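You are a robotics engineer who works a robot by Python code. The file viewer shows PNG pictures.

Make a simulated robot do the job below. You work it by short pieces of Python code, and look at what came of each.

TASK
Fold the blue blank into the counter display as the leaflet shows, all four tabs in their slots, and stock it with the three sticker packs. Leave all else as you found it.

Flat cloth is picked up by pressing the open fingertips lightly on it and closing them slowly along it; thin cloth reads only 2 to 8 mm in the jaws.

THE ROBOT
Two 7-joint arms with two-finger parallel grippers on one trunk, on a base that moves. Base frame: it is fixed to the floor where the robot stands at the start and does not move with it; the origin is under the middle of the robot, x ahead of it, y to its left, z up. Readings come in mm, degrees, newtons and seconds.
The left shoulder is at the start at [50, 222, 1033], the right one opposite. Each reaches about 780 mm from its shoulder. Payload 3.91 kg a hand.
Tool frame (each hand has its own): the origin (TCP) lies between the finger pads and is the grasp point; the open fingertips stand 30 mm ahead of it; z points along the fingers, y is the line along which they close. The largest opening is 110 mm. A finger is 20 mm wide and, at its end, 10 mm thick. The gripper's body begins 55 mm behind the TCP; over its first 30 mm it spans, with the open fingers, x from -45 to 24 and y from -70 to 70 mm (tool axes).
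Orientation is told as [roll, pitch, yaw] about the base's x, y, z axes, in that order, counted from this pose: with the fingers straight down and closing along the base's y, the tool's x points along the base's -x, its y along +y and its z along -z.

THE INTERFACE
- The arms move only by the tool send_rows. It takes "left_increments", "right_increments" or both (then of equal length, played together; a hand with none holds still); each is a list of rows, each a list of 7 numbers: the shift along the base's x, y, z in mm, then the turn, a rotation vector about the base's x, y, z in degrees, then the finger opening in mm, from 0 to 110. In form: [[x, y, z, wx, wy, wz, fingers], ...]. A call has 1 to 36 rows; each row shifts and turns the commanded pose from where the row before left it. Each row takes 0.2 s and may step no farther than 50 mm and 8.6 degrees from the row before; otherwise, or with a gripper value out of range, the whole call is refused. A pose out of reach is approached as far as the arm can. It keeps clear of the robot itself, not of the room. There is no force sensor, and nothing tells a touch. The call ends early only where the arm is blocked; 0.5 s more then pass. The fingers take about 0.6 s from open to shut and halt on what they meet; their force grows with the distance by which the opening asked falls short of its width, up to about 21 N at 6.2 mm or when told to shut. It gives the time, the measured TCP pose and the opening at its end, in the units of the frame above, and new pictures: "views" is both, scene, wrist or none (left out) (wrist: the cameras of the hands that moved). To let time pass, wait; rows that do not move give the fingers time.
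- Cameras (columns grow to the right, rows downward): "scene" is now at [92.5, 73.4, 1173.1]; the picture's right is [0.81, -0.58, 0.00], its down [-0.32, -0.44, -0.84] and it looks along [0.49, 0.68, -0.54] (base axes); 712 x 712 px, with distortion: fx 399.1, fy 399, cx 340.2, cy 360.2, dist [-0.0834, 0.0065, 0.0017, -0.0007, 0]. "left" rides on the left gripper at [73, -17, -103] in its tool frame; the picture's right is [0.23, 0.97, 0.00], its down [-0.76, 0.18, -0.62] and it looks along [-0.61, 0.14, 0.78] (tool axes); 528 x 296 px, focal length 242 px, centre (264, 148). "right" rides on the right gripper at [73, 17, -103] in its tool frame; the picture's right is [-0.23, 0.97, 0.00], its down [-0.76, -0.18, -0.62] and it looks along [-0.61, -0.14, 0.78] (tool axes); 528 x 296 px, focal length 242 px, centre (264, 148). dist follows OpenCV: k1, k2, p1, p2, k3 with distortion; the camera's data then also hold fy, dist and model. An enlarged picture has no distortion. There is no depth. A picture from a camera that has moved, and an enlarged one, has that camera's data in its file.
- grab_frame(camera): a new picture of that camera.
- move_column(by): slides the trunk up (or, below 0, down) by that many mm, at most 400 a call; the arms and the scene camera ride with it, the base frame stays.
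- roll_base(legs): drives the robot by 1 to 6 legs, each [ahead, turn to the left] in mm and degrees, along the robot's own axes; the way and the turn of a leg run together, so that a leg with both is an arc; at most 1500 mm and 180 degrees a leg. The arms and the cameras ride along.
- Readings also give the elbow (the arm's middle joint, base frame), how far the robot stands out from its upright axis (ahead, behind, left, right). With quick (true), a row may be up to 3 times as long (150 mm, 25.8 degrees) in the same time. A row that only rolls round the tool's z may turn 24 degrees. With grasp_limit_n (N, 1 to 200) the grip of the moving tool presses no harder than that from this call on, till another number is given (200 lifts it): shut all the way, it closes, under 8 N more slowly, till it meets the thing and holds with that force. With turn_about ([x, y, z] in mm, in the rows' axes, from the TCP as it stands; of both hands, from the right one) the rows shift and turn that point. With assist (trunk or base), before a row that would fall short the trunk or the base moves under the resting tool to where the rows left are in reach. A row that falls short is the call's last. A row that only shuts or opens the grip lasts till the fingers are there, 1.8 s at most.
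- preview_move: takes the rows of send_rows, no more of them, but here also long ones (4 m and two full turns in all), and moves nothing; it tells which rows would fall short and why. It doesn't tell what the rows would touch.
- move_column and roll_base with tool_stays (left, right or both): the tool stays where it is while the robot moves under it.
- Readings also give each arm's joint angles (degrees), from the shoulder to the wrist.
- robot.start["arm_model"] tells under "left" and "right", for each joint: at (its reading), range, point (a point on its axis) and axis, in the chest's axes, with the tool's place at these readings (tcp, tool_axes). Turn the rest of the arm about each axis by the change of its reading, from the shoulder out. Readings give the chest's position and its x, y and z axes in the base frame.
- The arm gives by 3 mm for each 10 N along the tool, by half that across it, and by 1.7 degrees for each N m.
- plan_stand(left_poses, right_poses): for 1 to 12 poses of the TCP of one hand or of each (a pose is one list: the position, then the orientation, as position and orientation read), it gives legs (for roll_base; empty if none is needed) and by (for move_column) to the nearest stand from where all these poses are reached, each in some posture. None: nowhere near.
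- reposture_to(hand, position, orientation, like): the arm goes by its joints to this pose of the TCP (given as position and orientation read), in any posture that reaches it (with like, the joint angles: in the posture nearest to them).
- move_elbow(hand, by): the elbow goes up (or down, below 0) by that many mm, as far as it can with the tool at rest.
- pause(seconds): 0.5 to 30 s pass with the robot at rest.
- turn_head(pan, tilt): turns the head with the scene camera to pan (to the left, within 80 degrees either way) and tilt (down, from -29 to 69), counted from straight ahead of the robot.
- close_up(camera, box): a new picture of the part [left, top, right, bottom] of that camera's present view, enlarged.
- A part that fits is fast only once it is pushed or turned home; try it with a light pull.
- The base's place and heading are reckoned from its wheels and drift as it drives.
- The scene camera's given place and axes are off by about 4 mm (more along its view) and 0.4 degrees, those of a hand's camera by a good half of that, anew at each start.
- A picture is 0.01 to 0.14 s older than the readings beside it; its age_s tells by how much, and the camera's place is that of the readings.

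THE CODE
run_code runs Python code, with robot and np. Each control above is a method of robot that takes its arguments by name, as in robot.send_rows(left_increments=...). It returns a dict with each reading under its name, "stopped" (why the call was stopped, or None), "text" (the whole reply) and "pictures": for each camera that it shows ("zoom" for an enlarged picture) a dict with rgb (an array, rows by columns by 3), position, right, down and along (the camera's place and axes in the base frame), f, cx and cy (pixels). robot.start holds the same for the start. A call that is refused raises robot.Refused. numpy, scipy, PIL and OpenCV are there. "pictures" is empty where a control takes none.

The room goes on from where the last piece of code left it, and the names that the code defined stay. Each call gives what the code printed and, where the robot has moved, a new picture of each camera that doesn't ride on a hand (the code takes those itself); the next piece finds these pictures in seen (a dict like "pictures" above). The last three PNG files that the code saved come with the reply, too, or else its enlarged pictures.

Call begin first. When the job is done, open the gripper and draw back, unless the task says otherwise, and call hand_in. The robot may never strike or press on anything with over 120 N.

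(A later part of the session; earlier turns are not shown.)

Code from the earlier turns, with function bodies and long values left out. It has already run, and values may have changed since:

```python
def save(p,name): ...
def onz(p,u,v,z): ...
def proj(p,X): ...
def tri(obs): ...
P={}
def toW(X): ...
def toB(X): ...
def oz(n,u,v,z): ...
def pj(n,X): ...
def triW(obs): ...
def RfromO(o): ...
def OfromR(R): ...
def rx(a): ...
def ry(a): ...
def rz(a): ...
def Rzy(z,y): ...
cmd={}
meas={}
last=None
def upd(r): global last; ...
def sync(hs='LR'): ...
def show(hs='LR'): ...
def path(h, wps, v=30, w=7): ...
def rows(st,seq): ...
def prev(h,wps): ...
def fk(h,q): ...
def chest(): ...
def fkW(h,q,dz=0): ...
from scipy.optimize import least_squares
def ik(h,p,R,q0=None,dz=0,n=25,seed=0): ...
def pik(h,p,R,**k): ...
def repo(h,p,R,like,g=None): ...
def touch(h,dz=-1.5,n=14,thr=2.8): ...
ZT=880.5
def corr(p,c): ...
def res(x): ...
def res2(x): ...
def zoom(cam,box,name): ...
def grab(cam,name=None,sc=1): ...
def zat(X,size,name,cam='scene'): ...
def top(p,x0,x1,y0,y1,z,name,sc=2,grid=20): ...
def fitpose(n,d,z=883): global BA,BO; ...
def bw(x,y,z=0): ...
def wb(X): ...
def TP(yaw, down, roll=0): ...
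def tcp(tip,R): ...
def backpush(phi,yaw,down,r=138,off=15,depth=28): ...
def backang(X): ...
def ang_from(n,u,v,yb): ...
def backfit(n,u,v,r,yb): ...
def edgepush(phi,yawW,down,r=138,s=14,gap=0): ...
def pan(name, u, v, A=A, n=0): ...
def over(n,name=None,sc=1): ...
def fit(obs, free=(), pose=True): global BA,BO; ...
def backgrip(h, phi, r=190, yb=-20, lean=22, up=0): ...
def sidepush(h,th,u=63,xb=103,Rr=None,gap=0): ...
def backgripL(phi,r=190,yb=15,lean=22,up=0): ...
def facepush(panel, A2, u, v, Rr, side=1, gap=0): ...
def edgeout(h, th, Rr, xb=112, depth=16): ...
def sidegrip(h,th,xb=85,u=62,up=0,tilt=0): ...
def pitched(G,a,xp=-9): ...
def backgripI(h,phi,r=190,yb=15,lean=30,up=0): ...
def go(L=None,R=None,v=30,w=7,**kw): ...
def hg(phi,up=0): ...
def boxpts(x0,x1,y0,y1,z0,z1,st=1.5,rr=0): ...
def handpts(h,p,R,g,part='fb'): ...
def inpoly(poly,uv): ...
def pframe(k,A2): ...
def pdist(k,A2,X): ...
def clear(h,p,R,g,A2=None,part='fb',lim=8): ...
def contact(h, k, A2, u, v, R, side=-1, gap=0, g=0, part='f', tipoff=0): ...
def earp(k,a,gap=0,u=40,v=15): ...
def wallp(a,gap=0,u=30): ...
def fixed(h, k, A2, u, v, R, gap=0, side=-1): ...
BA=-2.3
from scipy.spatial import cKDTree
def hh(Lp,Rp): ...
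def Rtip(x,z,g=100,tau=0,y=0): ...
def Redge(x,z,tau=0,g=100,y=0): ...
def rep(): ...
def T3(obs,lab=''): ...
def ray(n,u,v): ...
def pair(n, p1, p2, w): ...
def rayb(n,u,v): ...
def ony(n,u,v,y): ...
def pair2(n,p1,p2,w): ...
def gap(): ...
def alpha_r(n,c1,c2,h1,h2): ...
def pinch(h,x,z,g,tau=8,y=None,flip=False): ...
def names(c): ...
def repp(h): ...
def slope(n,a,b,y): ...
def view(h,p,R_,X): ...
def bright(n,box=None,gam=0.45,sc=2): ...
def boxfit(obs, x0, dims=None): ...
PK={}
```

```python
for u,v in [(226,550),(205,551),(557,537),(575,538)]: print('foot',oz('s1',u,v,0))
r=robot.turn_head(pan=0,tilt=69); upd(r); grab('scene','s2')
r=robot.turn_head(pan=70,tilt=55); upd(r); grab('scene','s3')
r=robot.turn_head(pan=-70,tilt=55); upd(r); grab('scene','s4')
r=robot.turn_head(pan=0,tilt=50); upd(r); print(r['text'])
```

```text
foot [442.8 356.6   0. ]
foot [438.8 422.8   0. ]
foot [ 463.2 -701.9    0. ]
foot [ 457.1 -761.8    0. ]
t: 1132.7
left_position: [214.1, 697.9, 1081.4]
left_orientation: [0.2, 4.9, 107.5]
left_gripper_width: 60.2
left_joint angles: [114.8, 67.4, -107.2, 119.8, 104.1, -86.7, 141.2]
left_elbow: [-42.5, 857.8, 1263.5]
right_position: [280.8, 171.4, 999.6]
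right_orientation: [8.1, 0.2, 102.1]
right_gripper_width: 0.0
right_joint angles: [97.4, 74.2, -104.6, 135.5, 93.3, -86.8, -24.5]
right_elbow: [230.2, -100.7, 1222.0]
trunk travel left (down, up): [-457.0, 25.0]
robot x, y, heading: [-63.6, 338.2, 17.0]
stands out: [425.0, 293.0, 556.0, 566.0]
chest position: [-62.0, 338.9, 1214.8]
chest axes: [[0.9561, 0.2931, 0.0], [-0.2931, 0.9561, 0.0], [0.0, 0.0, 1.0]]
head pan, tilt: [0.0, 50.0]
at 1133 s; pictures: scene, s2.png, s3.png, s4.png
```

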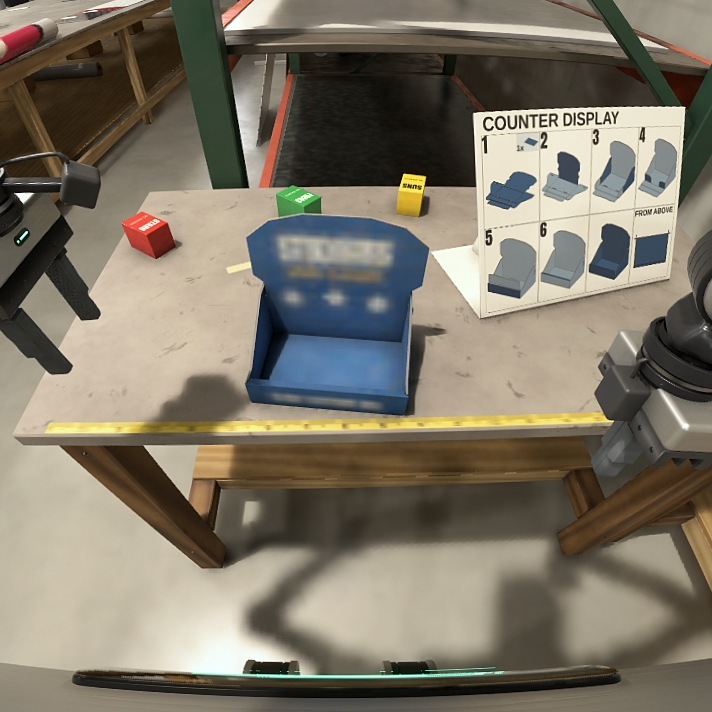

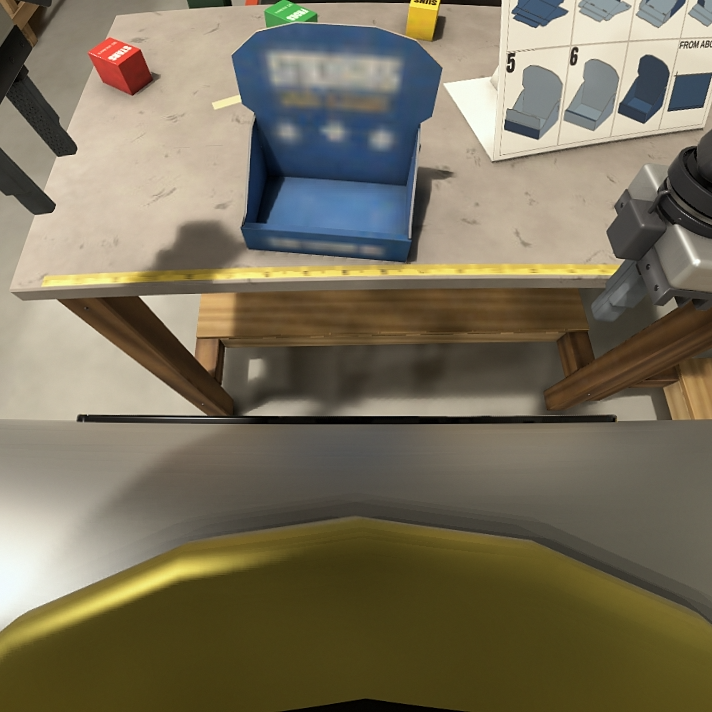

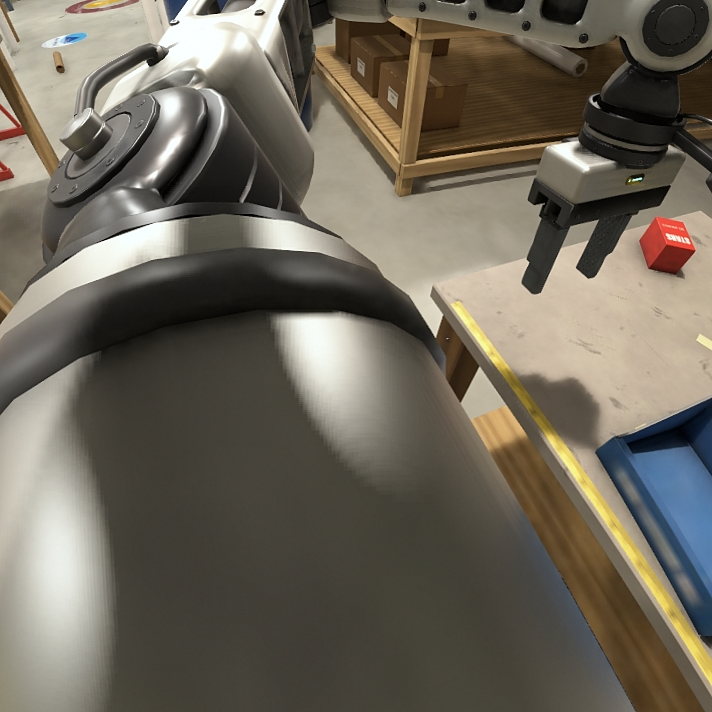

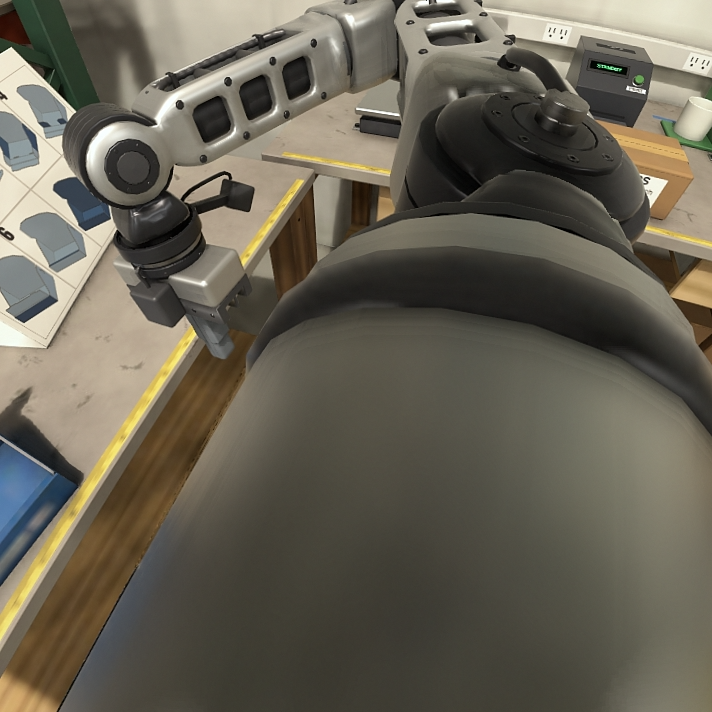

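```python
def basepose():
    x,y,a=last['robot x, y, heading']; return toW(np.array([x,y,0.]))[:2],a-17.5
print(basepose())
def virt(p,R_,b,th):
    b0,t0=basepose(); Q=rz(t0-th); return np.r_[b0,0]+Q@(np.array(p,float)-np.r_[b,0]),Q@R_
def unvirt(p,b,th):
    b0,t0=basepose(); return np.r_[b,0]+rz(th-t0)@(np.array(p,float)-np.r_[b0,0])
def pick(k,dn,z=42,back=0):
    x=PK[k]; R_=TP(x[2],dn); c=np.r_[x[:2],ZT+z]-rz(x[2])@np.array([30*np.cos(np.radians(dn))*0.5+back,0,0]); return c,R_
b=np.array([115,60.]); th=62
for k in 'rgy':
    p,R_=pick(k,50); pv,Rv=virt(p,R_,b,th); o=ik('R',pv,Rv,dz=15,n=16)
    for m,q,e in o[:3]: print(k,p.round(),round(m),q.round().astype(int).tolist(),unvirt(e,b,th).round())
for p,hd in [((480,340,922),55),((580,340,922),55),((680,330,922),55)]:
    pv,Rv=virt(p,TP(hd,50),b,th); o=ik('R',pv,Rv,dz=15,n=16)
    for m,q,e in o[:3]: print(p,round(m),q.round().astype(int).tolist(),unvirt(e,b,th).round())
```

```text
(array([48.8,  0.5]), -0.5)
r [831. 358. 922.] 57 [61, 59, -76, 62, -107, 34, 14] [ 623.   19. 1152.]
r [831. 358. 922.] 38 [40, 50, -32, 62, -126, 48, 4] [ 596.   22. 1087.]
r [831. 358. 922.] 30 [48, 7, 51, 62, -5, -69, 135] [ 486.  178. 1042.]
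g [922.  72. 922.] 56 [12, 87, -44, 58, -41, 27, -47] [ 607. -119. 1203.]
g [922.  72. 922.] 55 [-11, 68, 14, 58, -89, 45, -33] [ 580. -130. 1121.]
g [922.  72. 922.] 51 [-15, 79, -2, 58, -66, 34, -37] [ 595. -132. 1168.]
y [ 972. -157.  922.] 42 [7, 90, -59, 44, -80, 21, 43] [ 604. -127. 1214.]
y [ 972. -157.  922.] 35 [7, 90, -58, 44, 100, -21, -137] [ 604. -127. 1214.]
y [ 972. -157.  922.] 33 [63, 50, 114, 44, 123, 41, -36] [ 619.   24. 1141.]
(480, 340, 922) 17 [32, 49, -62, 127, 12, -83, -105] [ 579.    6. 1058.]
(480, 340, 922) 17 [50, 53, -82, 127, 16, -80, -93] [ 605.   30. 1104.]
(480, 340, 922) 2 [63, 53, -98, 127, -162, 78, 95] [ 615.   50. 1140.]
(580, 340, 922) 26 [49, 64, -76, 118, 24, -62, -104] [ 618.  -18. 1138.]
(580, 340, 922) 8 [48, 64, -74, 118, -156, 63, 75] [ 617.  -20. 1134.]
(580, 340, 922) 6 [27, 58, -48, 118, -158, 67, 63] [ 593.  -36. 1084.]
(680, 330, 922) 40 [38, 69, -59, 104, 36, -49, -125] [ 615.  -50. 1139.]
(680, 330, 922) 40 [54, 71, -79, 104, 36, -46, -118] [ 623.  -41. 1165.]
(680, 330, 922) 20 [55, 71, -79, 104, -144, 46, 62] [ 624.  -41. 1166.]
at 1133 s; pictures: none, as the robot has not moved
```

```python
a_,d_=ray(P['s1'],476,92); a_=toW(a_); b_=toW(np.array(P['s1']['position'])+100*d_); n_=np.cross([813-631,-182+232,0],[0,0,1]); t_=((np.array([631,-232,0])-a_)@n_)/((b_-a_)@n_); LEAF=a_+(b_-a_)*t_; print('leaflet top left',LEAF)
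print('big table leg',oz('s3',403,193,0))
go(L=[(np.array([390,200,1030.]),TP(180,90),40),(np.array([350,140,1000.]),TP(180,90),0)],R=[(np.array([370,-230,1090.]),None,0)],v=25,w=8)
r=robot.move_elbow(hand='left',by=-150); upd(r); show(); print(r['stands out'])
r=robot.turn_head(pan=80,tilt=25); upd(r); grab('scene','s3')
r=robot.turn_head(pan=40,tilt=35); upd(r); grab('scene','s4')
```

```text
leaflet top left [ 774.8 -192.5 1141.3]
big table leg [1191.4 1913.2    0. ]
L p [350.9 139.3 999.1] err [ 0.9 -0.7 -0.9] rerr [-0.1 -0.1  0.2] g 0.0 q [102, 45, -110, 135, 88, -76, 89] elb [ 328.  418. 1255.]
R p [ 366.8 -231.6 1091.6] err [-3.2 -1.6  1.6] rerr [-0.2  0.1 -0. ] g 0.0 q [109, 63, -98, 126, 110, -95, -22] elb [ 244. -481. 1264.]
L p [351.1 140.  999.6] err [ 1.1  0.  -0.4] rerr [-0.2 -0.1  0.2] g 0.0 q [60, 44, -65, 135, 77, -107, 85] elb [ 307.  414. 1108.]
R p [ 368.3 -230.8 1091.6] err [-1.7 -0.8  1.6] rerr [-0.2  0.1 -0. ] g 0.0 q [110, 63, -99, 126, 110, -95, -22] elb [ 243. -476. 1266.]
[395.0, 293.0, 483.0, 540.0]
at 1141 s; pictures: scene, s3.png, s4.png
```

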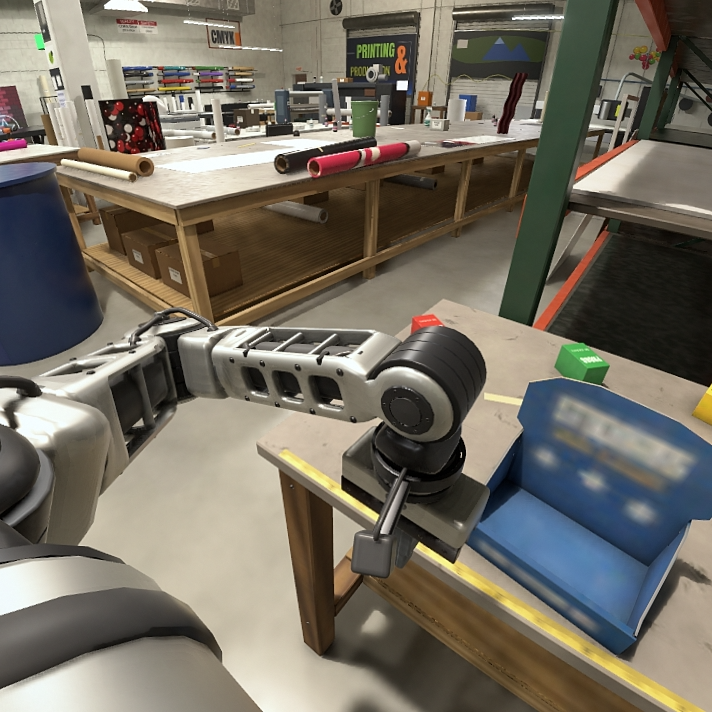

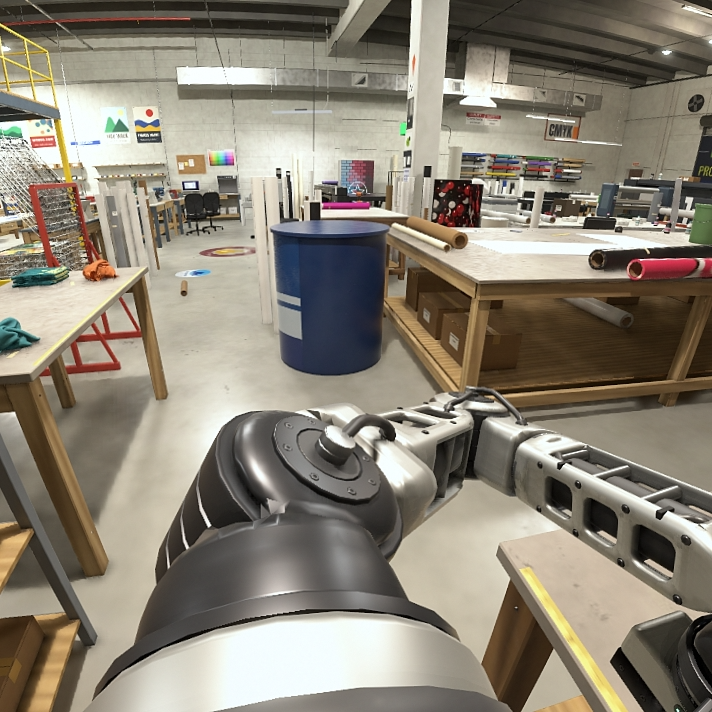

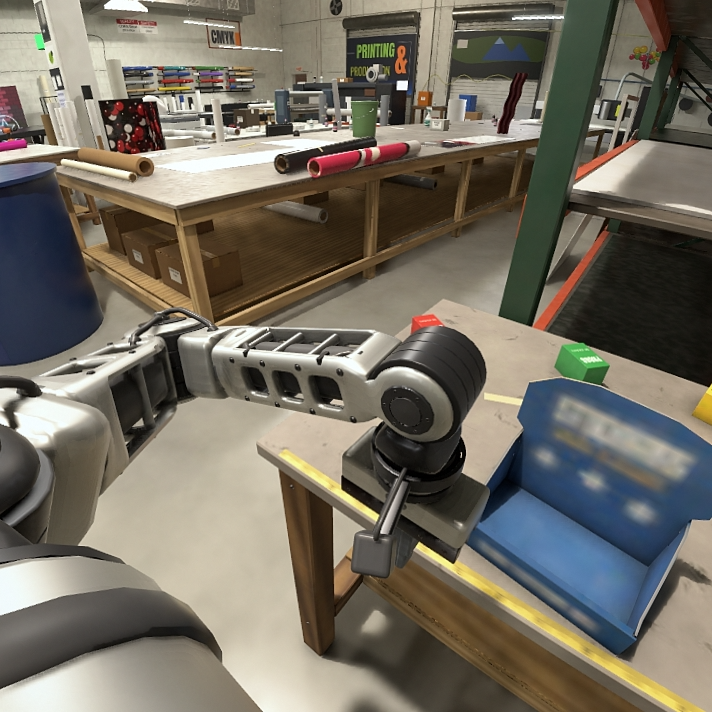

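```python
for lab,u,v in [('shelf foot',90,643),('table leg',96,575),('table leg2',162,399),('barrel',330,374)]: print(lab,oz('s3',u,v,0).round())
th=85
for k,b in (('r',(105,230)),('g',(105,200)),('y',(105,-70))):
    p,R_=pick(k,60); pv,Rv=virt(p,R_,np.array(b),th); o=ik('R',pv,Rv,dz=20,n=20)
    for m,q,e in o[:4]: print(k,p.round(),round(m),q.round().astype(int).tolist(),unvirt(e,np.array(b),th).round())
b=np.array([105,230])
for p,hd in [((690,215,922),5),((690,300,922),5),((690,385,922),5)]:
    pv,Rv=virt(p,TP(hd,60),b,th); o=ik('R',pv,Rv,dz=20,n=20)
    for m,q,e in o[:4]: print(p,round(m),q.round().astype(int).tolist(),unvirt(e,b,th).round())
```

```text
shelf foot [-582.  935.    0.]
table leg [-647. 1207.    0.]
table leg2 [-670. 2563.    0.]
barrel [ 509. 2724.    0.]
r [832. 360. 922.] 37 [22, 110, -90, 81, 20, 16, -82] [ 614.  208. 1312.]
r [832. 360. 922.] 34 [-20, 113, -70, 81, -113, -27, 67] [ 615.  279. 1325.]
r [832. 360. 922.] 32 [-34, 41, 65, 81, -120, 71, -23] [ 532.  136. 1055.]
r [832. 360. 922.] 30 [80, 43, 117, 81, -55, -75, 73] [ 564.  444. 1192.]
y [ 974. -158.  922.] 26 [141, 92, 113, 28, 19, 32, -1] [ 626.  -75. 1207.]
y [ 974. -158.  922.] 26 [-19, 88, -90, 28, 23, 32, -2] [ 626.  -72. 1206.]
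y [ 974. -158.  922.] 23 [-43, 64, 62, 28, -123, 52, 22] [ 598. -133. 1144.]
y [ 974. -158.  922.] 18 [15, 66, 129, 28, 135, 54, -9] [ 610.  -46. 1129.]
(690, 215, 922) 20 [-11, 121, -91, 124, -26, -37, 18] [ 598.  265. 1369.]
(690, 215, 922) 20 [18, 123, -107, 124, -12, -32, -8] [ 585.  190. 1375.]
(690, 215, 922) 19 [123, 54, 113, 125, -37, -51, 51] [ 593.  382. 1316.]
(690, 215, 922) 19 [66, 28, 124, 125, -30, -81, 97] [ 503.  478. 1120.]
(690, 300, 922) 19 [5, 120, -82, 125, 13, -35, -22] [ 596.  231. 1369.]
(690, 300, 922) 19 [-43, 17, 59, 125, 24, -85, -133] [ 419.   72. 1024.]
(690, 300, 922) 19 [40, 0, 102, 125, -22, -86, 140] [ 368.  450. 1006.]
(690, 300, 922) 19 [118, 39, 126, 125, -28, -43, 57] [ 549.  445. 1327.]
(690, 385, 922) 23 [15, 112, -70, 121, 39, -47, -48] [ 611.  221. 1329.]
(690, 385, 922) 23 [-38, 33, 44, 121, 22, -90, -116] [ 493.  112. 1035.]
(690, 385, 922) 23 [40, 110, -88, 121, -140, 53, 122] [ 611.  185. 1302.]
(690, 385, 922) 23 [78, 0, 115, 121, -40, -57, 123] [ 377.  549. 1163.]
at 1141 s; pictures: none, as the robot has not moved
```

```python
go(R=[(np.array([400,-230,1060.]),TP(-20,90),0),(np.array([420,-200,1040.]),rz(-25)@ry(28)@TP(0,90),60)],v=25,w=8)
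grab('right','r1',2); print(P['r1']['position'],toW(P['r1']['position']))
```

```text
R p [ 419.5 -202.5 1040.9] err [-0.5 -2.5  0.9] rerr [ 0.2 -0.2 -0.3] g 59.9 q [94, 52, -96, 102, 119, -94, -105] elb [ 297. -443. 1230.]
[ 459.7  223.7 1098. ] [ 513.5 -266.  1098. ]
at 1145 s; pictures: scene, r1.png
```

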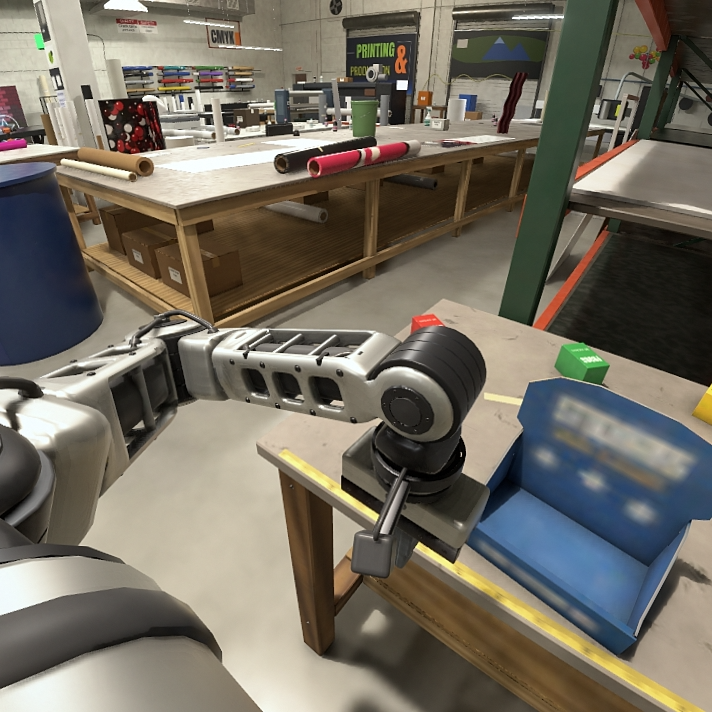

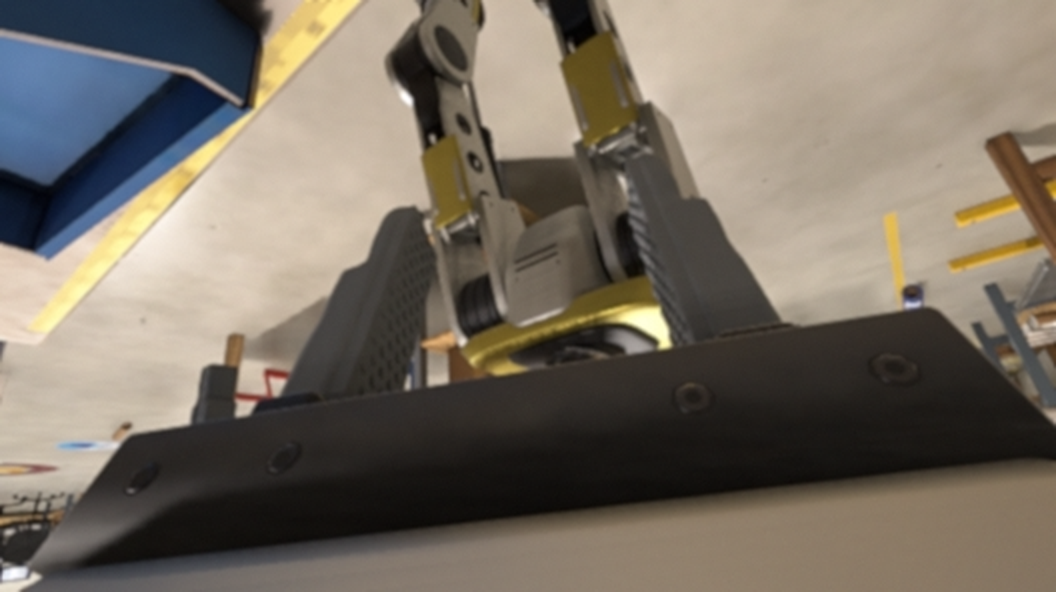

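```python
go(R=[(np.array([420,-200,1040.]),rz(-28)@ry(50)@TP(0,90),105)],v=25,w=8)
grab('right','r1',2); print(toW(P['r1']['position']))
for u,v in [(264,148)]: pass
print(last['chest position'])
```

```text
R p [ 420.7 -202.9 1040.8] err [ 0.7 -2.9  0.8] rerr [ 0.3 -0.  -0. ] g 105.7 q [88, 48, -97, 86, 135, -102, -112] elb [ 312. -429. 1208.]
[ 524.  -276.8 1052.1]
[-60.6, 338.6, 1215.3]
at 1146 s; pictures: scene, r1.png
```

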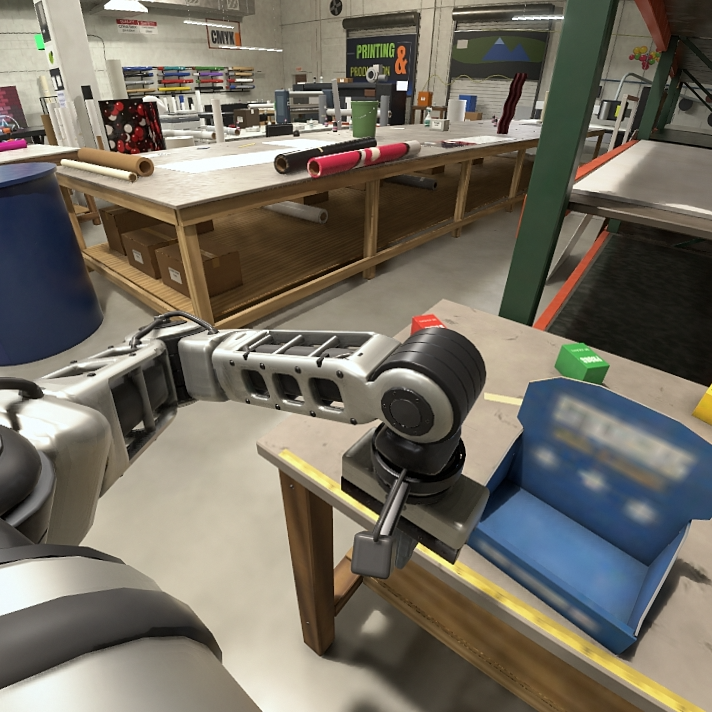

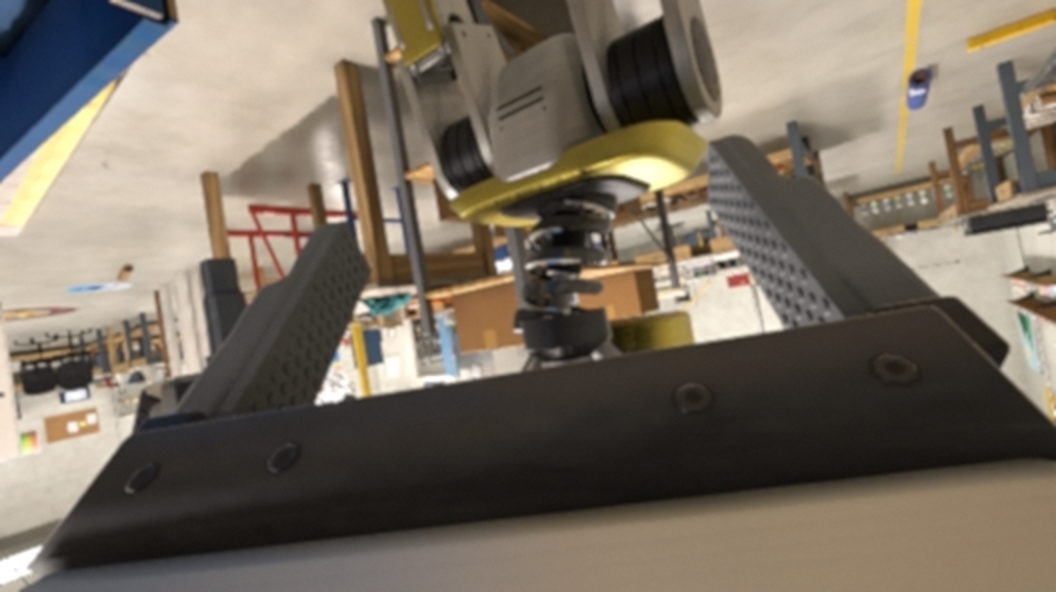

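```python
def onX(n,u,v,X):
    o,d=ray(P[n],u,v); a=toW(o); b=toW(o+100*d); return a+(b-a)*(X-a[0])/(b[0]-a[0])
for lab,u,v in [('pelvis left',225,103),('pelvis right',354,74),('hip right',360,45),('hip left',218,85),('waist',284,103)]:
    print(lab,onX('r1',u,v,49).round(),onX('r1',u,v,120).round())
print(onX('r1',270,91,160).round())
```

```text
pelvis left [ 49. 173. 893.] [120. 106. 917.]
pelvis right [  49. -164.  929.] [ 120. -181.  947.]
hip right [  49. -184.  881.] [ 120. -198.  907.]
hip left [ 49. 188. 838.] [120. 119. 870.]
waist [ 49.  -6. 942.] [120. -46. 958.]
[160. -45. 939.]
at 1146 s; pictures: none, as the robot has not moved
```

```python
go(R=[(np.array([370,-220,1030.]),TP(-40,90),20),(np.array([330,-200,1010.]),TP(-70,90),0)],v=25,w=8)
SP=(np.array([165,-55.]),-55); SQ=(np.array([165,-55.])-260*rz(-55)[:2,0],-55)
def vik(p,R_,S,lab,n=20,dz=0,k=3):
    pv,Rv=virt(p,R_,*S); o=ik('L',pv,Rv,dz=dz,n=n)
    for m,q,e in o[:k]: print(lab,round(m),q.round().astype(int).tolist(),unvirt(e,*S).round())
    if not o: print(lab,'none')
for k,dn in (('r',90),('g',90),('y',62)):
    p,R_=pick(k,dn); vik(p,R_,SP,k)
vik((680,270,1000),TP(90,90),SP,'carry')
vik(bw(62,0,45),TP(180+BA,90),SQ,'place')
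```

```text
R p [ 328.8 -201.1 1010.5] err [-1.2 -1.1  0.5] rerr [ 0.4 -0.1 -0.1] g 0.2 q [98, 62, -103, 142, 88, -83, -31] elb [ 253. -478. 1236.]
r 24 [133, 109, -123, 26, 76, -82, -148] [ 583.  236. 1155.]
r 24 [-12, 92, -86, 26, 8, 67, 17] [ 621.  200. 1209.]
r 24 [-40, 70, 62, 26, -114, 85, 31] [ 583.  232. 1147.]
g 38 [59, 78, -74, 40, -83, 76, 65] [ 653.  135. 1181.]
g 37 [49, 77, -58, 40, 91, -78, -115] [ 651.  136. 1171.]
g 36 [78, 39, 103, 40, 92, 79, 23] [ 665.  -27. 1167.]
y 46 [70, 59, -84, 48, -107, 52, 37] [ 670.   38. 1163.]
y 36 [77, 13, 98, 48, 108, 52, -26] [ 606. -150. 1152.]
y 28 [67, 59, -77, 48, 70, -53, -144] [ 668.   39. 1156.]
carry 39 [118, 44, 93, 105, 75, 64, 0] [ 659.   10. 1313.]
carry 11 [-20, 136, -92, 105, -143, -38, -157] [ 596.  100. 1408.]
carry 8 [20, 139, -96, 105, -29, 36, 74] [ 508.  212. 1414.]
place 38 [79, 67, -96, 106, 81, -75, 89] [ 521.  289. 1191.]
place 34 [66, 67, -80, 106, -102, 81, -92] [ 517.  294. 1166.]
place 31 [58, 66, -70, 106, 75, -84, 87] [ 513.  296. 1151.]
at 1148 s; pictures: scene
```

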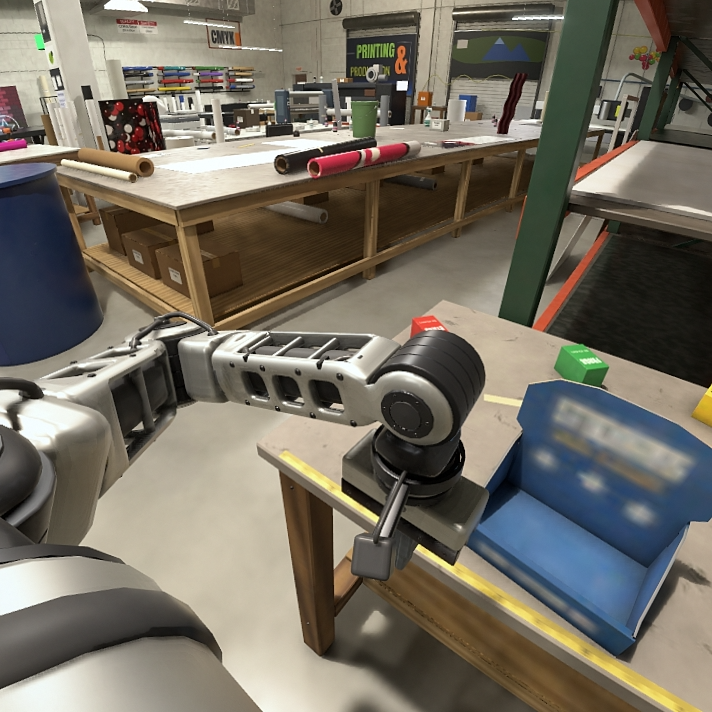

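```python
SP=(np.array([165,-60.]),-50)
wp=[(np.array([370,250,1040.]),TP(150,90),40),(np.array([320,430,1060.]),TP(120,90),70),(np.array([220,570,1060.]),TP(99,90),80)]
prev('L',wp)
go(L=wp,v=30,w=8)
print('at P: hand',unvirt(meas['L'][0],*SP).round(),'elbow',unvirt(toW(last['left_elbow']),*SP).round(),'R',unvirt(meas['R'][0],*SP).round(),unvirt(toW(last['right_elbow']),*SP).round())
```

```text
L every row is in reach
L p [ 221.8  568.5 1058. ] err [ 1.8 -1.5 -2. ] rerr [-0.5  0.  -0.1] g 80.2 q [70, 127, -76, 110, 101, -84, -97] elb [ -48.  473. 1276.]
at P: hand [ 709.  177. 1058.] elbow [ 462.  320. 1276.] R [ 193. -404. 1010.] [ -66. -526. 1236.]
at 1152 s; pictures: scene
```

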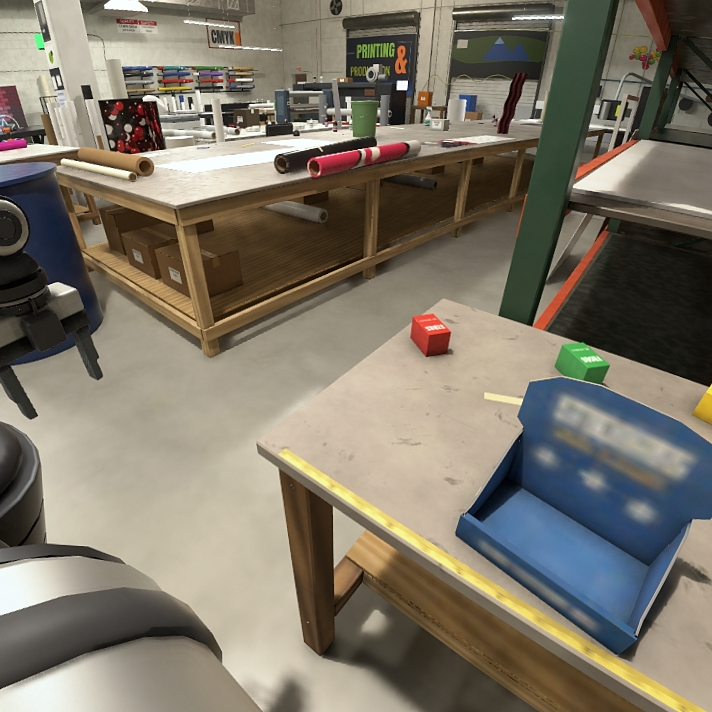

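```python
def drive(S,back=False):
    b0,t0=basepose(); d=S[0]-b0; L_=np.linalg.norm(d); a=np.degrees(np.arctan2(d[1],d[0]))
    if back: a=(a+360)%360-180; L_=-L_
    legs=[[0,float(a-t0)],[float(L_),0],[0,float(S[1]-a)]]; legs=[l for l in legs if abs(l[0])>2 or abs(l[1])>0.7]; print(legs)
    gs={h:cmd[h][2] for h in 'LR'}
    r=robot.roll_base(legs=legs); upd(r); sync()
    for h in 'LR': cmd[h][2]=gs[h]
    print(r['stopped'],basepose()); show(); return r
r=drive(SP)
r=robot.turn_head(pan=48,tilt=38); upd(r); grab('scene','s1'); grab('left','l1',2)
```

```text
[[0, -27.068638906717474], [131.0235356658491, 0], [0, -22.431361093282526]]
None (array([169.5, -64.3]), -51.2)
L p [ 716.3  164.9 1058.7] err [0. 0. 0.] rerr [0. 0. 0.] g 80.2 q [69, 128, -76, 110, 101, -84, -97] elb [ 471.  311. 1274.]
R p [ 187.5 -405.3 1010.6] err [0. 0. 0.] rerr [0. 0. 0.] g 0.2 q [99, 62, -104, 142, 88, -83, -32] elb [ -76. -518. 1233.]
at 1157 s; pictures: scene, s1.png, l1.png
```

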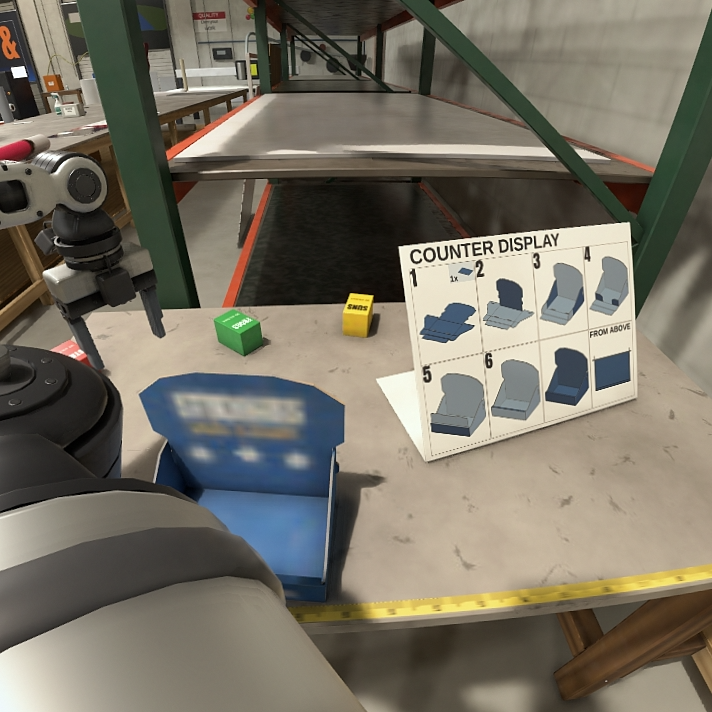

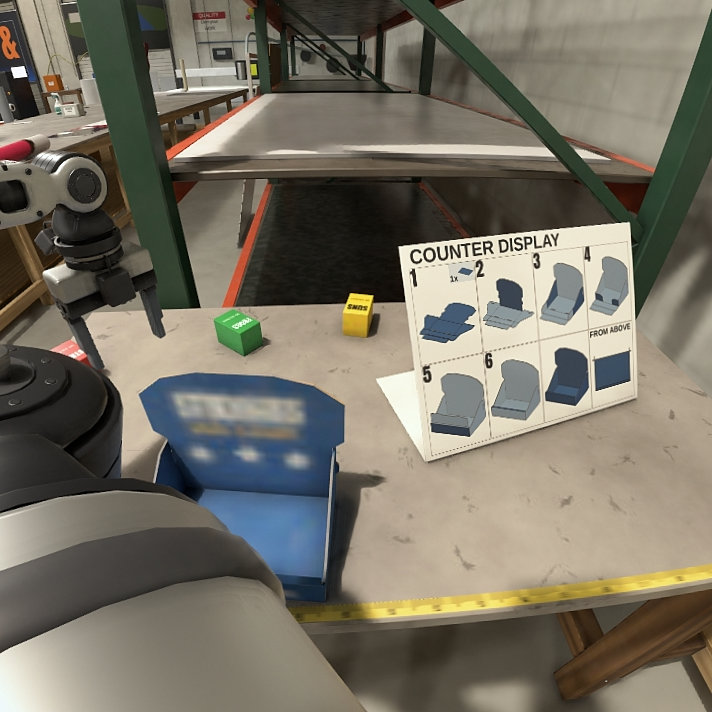

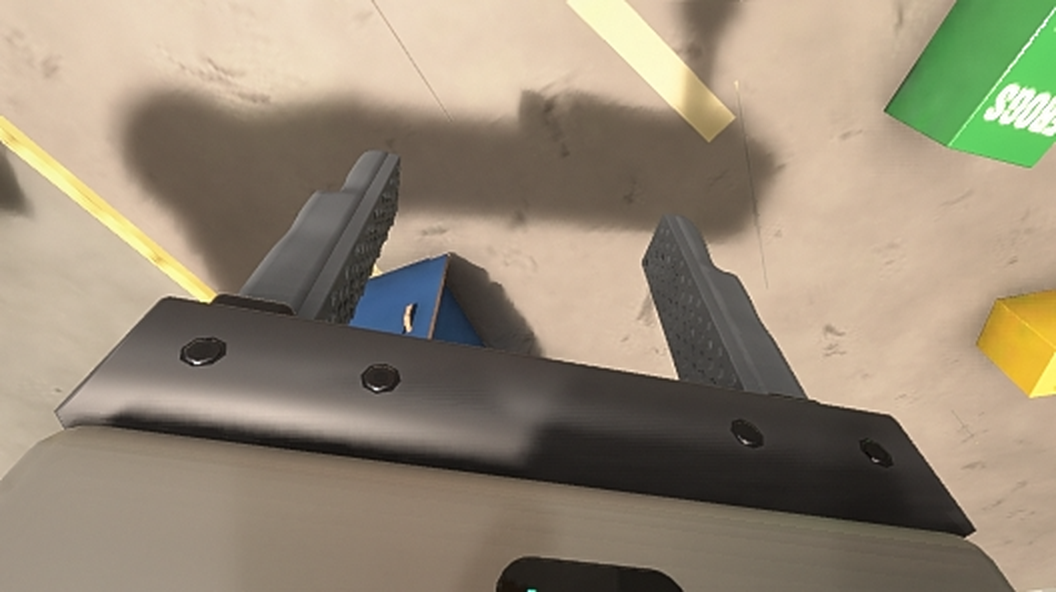

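```python
zat(np.r_[PK['g'][:2],ZT+27],150,'pg'); zat(np.r_[PK['y'][:2],ZT+27],150,'py')
for X in (bw(130,-113,170),bw(130,113,170),bw(0,-102,0),LEAF,np.array([631,-232,ZT])): print(pj('s1',X))
```

```text
[[336.1 407.6]]
[[128.7 399.1]]
[[319.8 603.9]]
[[391.1 246.5]]
[[419.8 459.2]]
at 1157 s; pictures: pg.png, py.png
```

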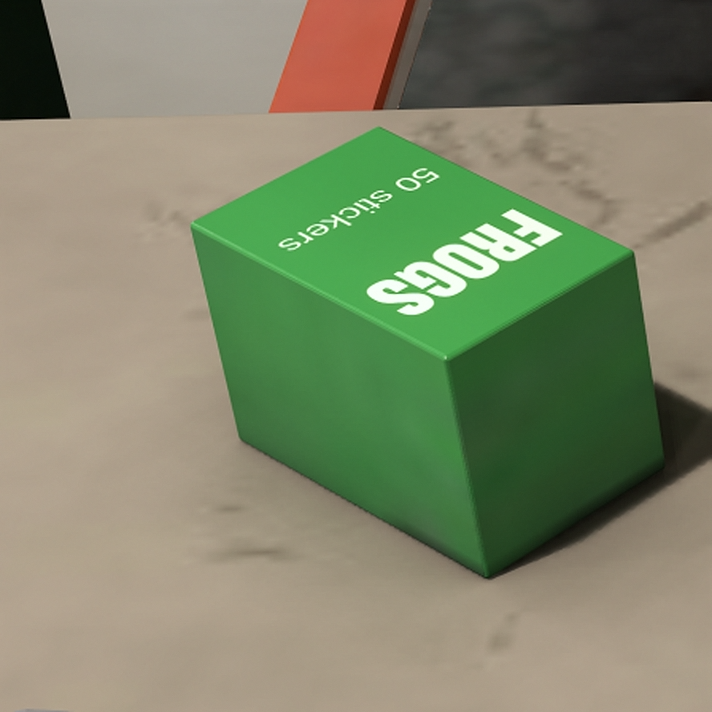

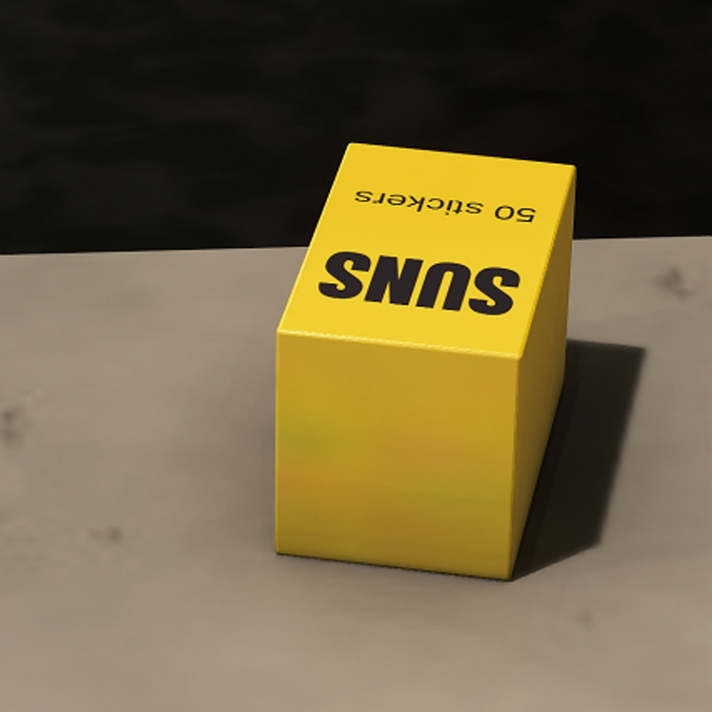

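```python
old={k:v.copy() for k,v in PK.items()}
PK['g']=boxfit([('pg',1,1,1,191,226),('pg',1,-1,1,379,126),('pg',-1,-1,1,635,252),('pg',-1,1,1,446,359),('pg',1,1,0,240,440),('pg',-1,1,0,487,578),('pg',-1,-1,0,665,464)],old['g'][:3])
PK['y']=boxfit([('py',1,1,1,349,142),('py',1,-1,1,576,165),('py',-1,-1,1,521,358),('py',-1,1,1,277,331),('py',-1,1,0,275,553),('py',-1,-1,0,511,581)],old['y'][:3])
fit([('s1','b',170,-113,344,404),('s1','b',170,113,139,393),('s1','f',0,-102,326,601,-1.15),('s1','b',110,-113,344,441),('s1','fl',130,100,203,489)],pose=True)
LEAF=LEAF+np.r_[(PK['y']-old['y'])[:2],0]; print(LEAF)
def armclear():
    q=np.array(last['left_joint angles']); pts=fkW('L',q)[2]; sh,el,wr=pts[1],pts[3],pts[5]
    X=np.vstack([np.linspace(sh,el,20),np.linspace(el,wr,20)])
    top_=np.array([bw(130,v,u) for u,v in [(203.5,0),(203.5,40),(203.5,-40),(194,80),(194,-80),(182,96),(182,-96),(170,113),(170,-113),(203.5,20),(203.5,-20),(199,60),(199,-60)]])
    lf=np.array([LEAF+s_*np.array([105,-405,0.]) for s_ in np.linspace(0,.3,8)]+[LEAF+s_*(np.array([631,-240,ZT])-LEAF) for s_ in np.linspace(0,1,10)])
    print('elbow',el.round(),'wrist',wr.round(),'axis to back',round(cKDTree(top_).query(X)[0].min()),'to leaflet',round(cKDTree(lf).query(X)[0].min()))
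armclear(); print(last['trunk travel left (down, up)'])
py_,Ry=pick('y',60); print(py_)
pik('L',py_,Ry,q0=np.array([67, 59, -77, 48, 70, -53, -144.]))
prev('L',[(np.array([800,100,1050.]),TP(20,75),80),(py_+[-40,10,100],Ry,80),(py_+[-10,0,60],Ry,80),(py_,Ry,80)])
```

```text
[933.7  65.9  48.8  78.8  49.5  53.7] res 0.3
[ 983.5 -174.4  -14.8   79.6   49.5   53.9] res 0.1
BO [461.    6.3 880.5] BA -7.74 {'b': 89.9, 'sL': 90, 'sR': 90, 'eL': 86.3, 'eR': 89.0, 'f': 89, 't': 91, 'i': 88} res [  5.    1.3   5.3   0.1   3.4   0.5   4.8   2.4 -17.8  -6.9]
[ 777.2 -207.1 1141.3]
elbow [ 471.  312. 1277.] wrist [ 718.  164. 1249.] axis to back 228 to leaflet 391
[-456.0, 27.0]
[ 976.3 -172.5  922.5]
L margin 28 [70, 52, -79, 44, 68, -52, -144] elb [ 665.   29. 1150.]
L every row is in reach
at 1157 s; pictures: scene
```

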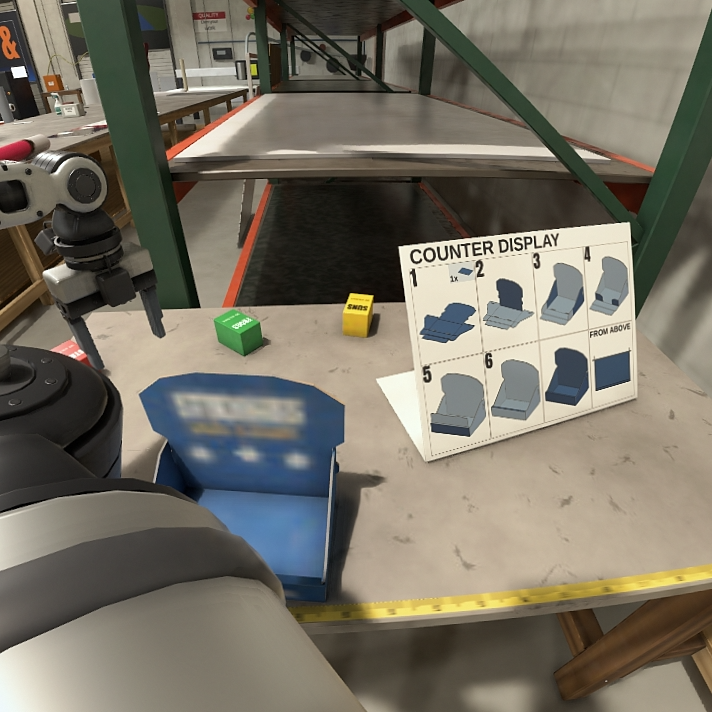

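```python
fit([('s1','b',170,-113,344,404),('s1','b',170,113,139,393),('s1','f',0,-102,326,601,-1.15),('s1','b',110,-113,344,441)],pose=True)
r=robot.move_column(by=22); upd(r); sync(); cmd['L'][2]=80; cmd['R'][2]=0; print(r['stopped'],last['trunk travel left (down, up)'])
go(L=[(np.array([810,90,1060.]),TP(20,75),80)],v=25); armclear()
go(L=[(np.array([890,-40,1050.]),TP(0,65),80)],v=25); armclear()
go(L=[(py_+[-35,10,110],Ry,80)],v=20); armclear()
grab('left','l1',2)
```

```text
BO [461.6   9.7 880.5] BA -7.19 {'b': 89.9, 'sL': 90, 'sR': 90, 'eL': 86.3, 'eR': 89.0, 'f': 89, 't': 91, 'i': 88} res [ 0.4  0.2  0.   0.5 -0.4 -1.2  0.1  1.1]
None [-478.0, 5.0]
L p [ 810.2   88.9 1057.4] err [ 0.2 -1.1 -2.6] rerr [0.1 0.2 0.1] g 80.2 q [63, 109, -70, 104, 83, -78, -110] elb [ 557.  269. 1276.]
elbow [ 556.  269. 1275.] wrist [ 764.   72. 1242.] axis to back 212 to leaflet 297
L p [ 890.6  -40.8 1048.4] err [ 0.6 -0.8 -1.6] rerr [-0.1  0.1  0.2] g 80.2 q [62, 84, -62, 90, 66, -76, -122] elb [ 632.  188. 1219.]
elbow [ 632.  185. 1221.] wrist [ 810.  -42. 1221.] axis to back 171 to leaflet 186
L p [ 939.6 -161.4 1033.9] err [-1.7  1.1  1.4] rerr [ 0.1 -0.1 -0.1] g 80.2 q [70, 63, -67, 68, 60, -69, -137] elb [ 663.   85. 1192.]
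elbow [ 665.   86. 1192.] wrist [ 848. -137. 1198.] axis to back 124 to leaflet 114
at 1163 s; pictures: scene, l1.png
```

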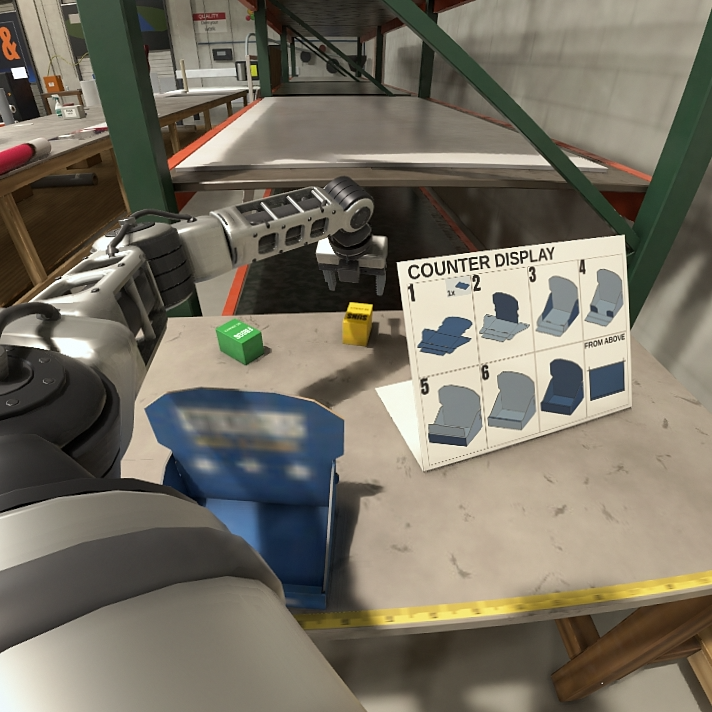

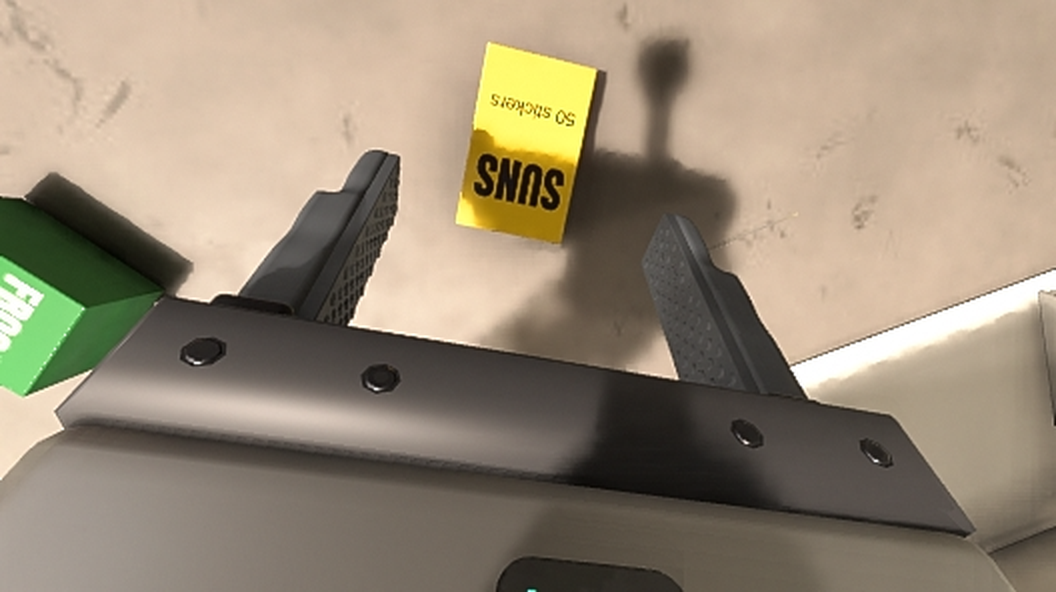

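```python
DIM=(79.7,49.6,53.8)
y2=boxfit([('l1',1,1,1,244,21),('l1',1,-1,1,298.5,34.5),('l1',-1,-1,1,280.5,121.5),('l1',-1,1,1,228,112)],PK['y'][:3],dims=DIM)
PK['y']=np.r_[(y2[:3]+PK['y'][:3])/2,DIM]
r=robot.move_elbow(hand='left',by=80); upd(r); show('L'); armclear()
py_,Ry=pick('y',60)
go(L=[(py_+[-12,3,55],Ry,80)],v=12); armclear()
grab('left','l1',2)
```

```text
[ 986.1 -174.8  -14.8] res 0.6
L p [ 939.8 -161.3 1033.6] err [-1.5  1.2  1.1] rerr [ 0.1 -0.1 -0.1] g 80.2 q [106, 62, -123, 68, 81, -53, -130] elb [ 665.   77. 1269.]
elbow [ 665.   77. 1265.] wrist [ 846. -138. 1197.] axis to back 176 to leaflet 112
L p [ 965.7 -167.8  977.4] err [ 0.2  1.9 -0.1] rerr [ 0.1 -0.1 -0.1] g 80.2 q [94, 55, -120, 54, 87, -45, -136] elb [ 670.   38. 1236.]
elbow [ 670.   40. 1236.] wrist [ 871. -144. 1142.] axis to back 151 to leaflet 110
at 1167 s; pictures: scene, l1.png
```

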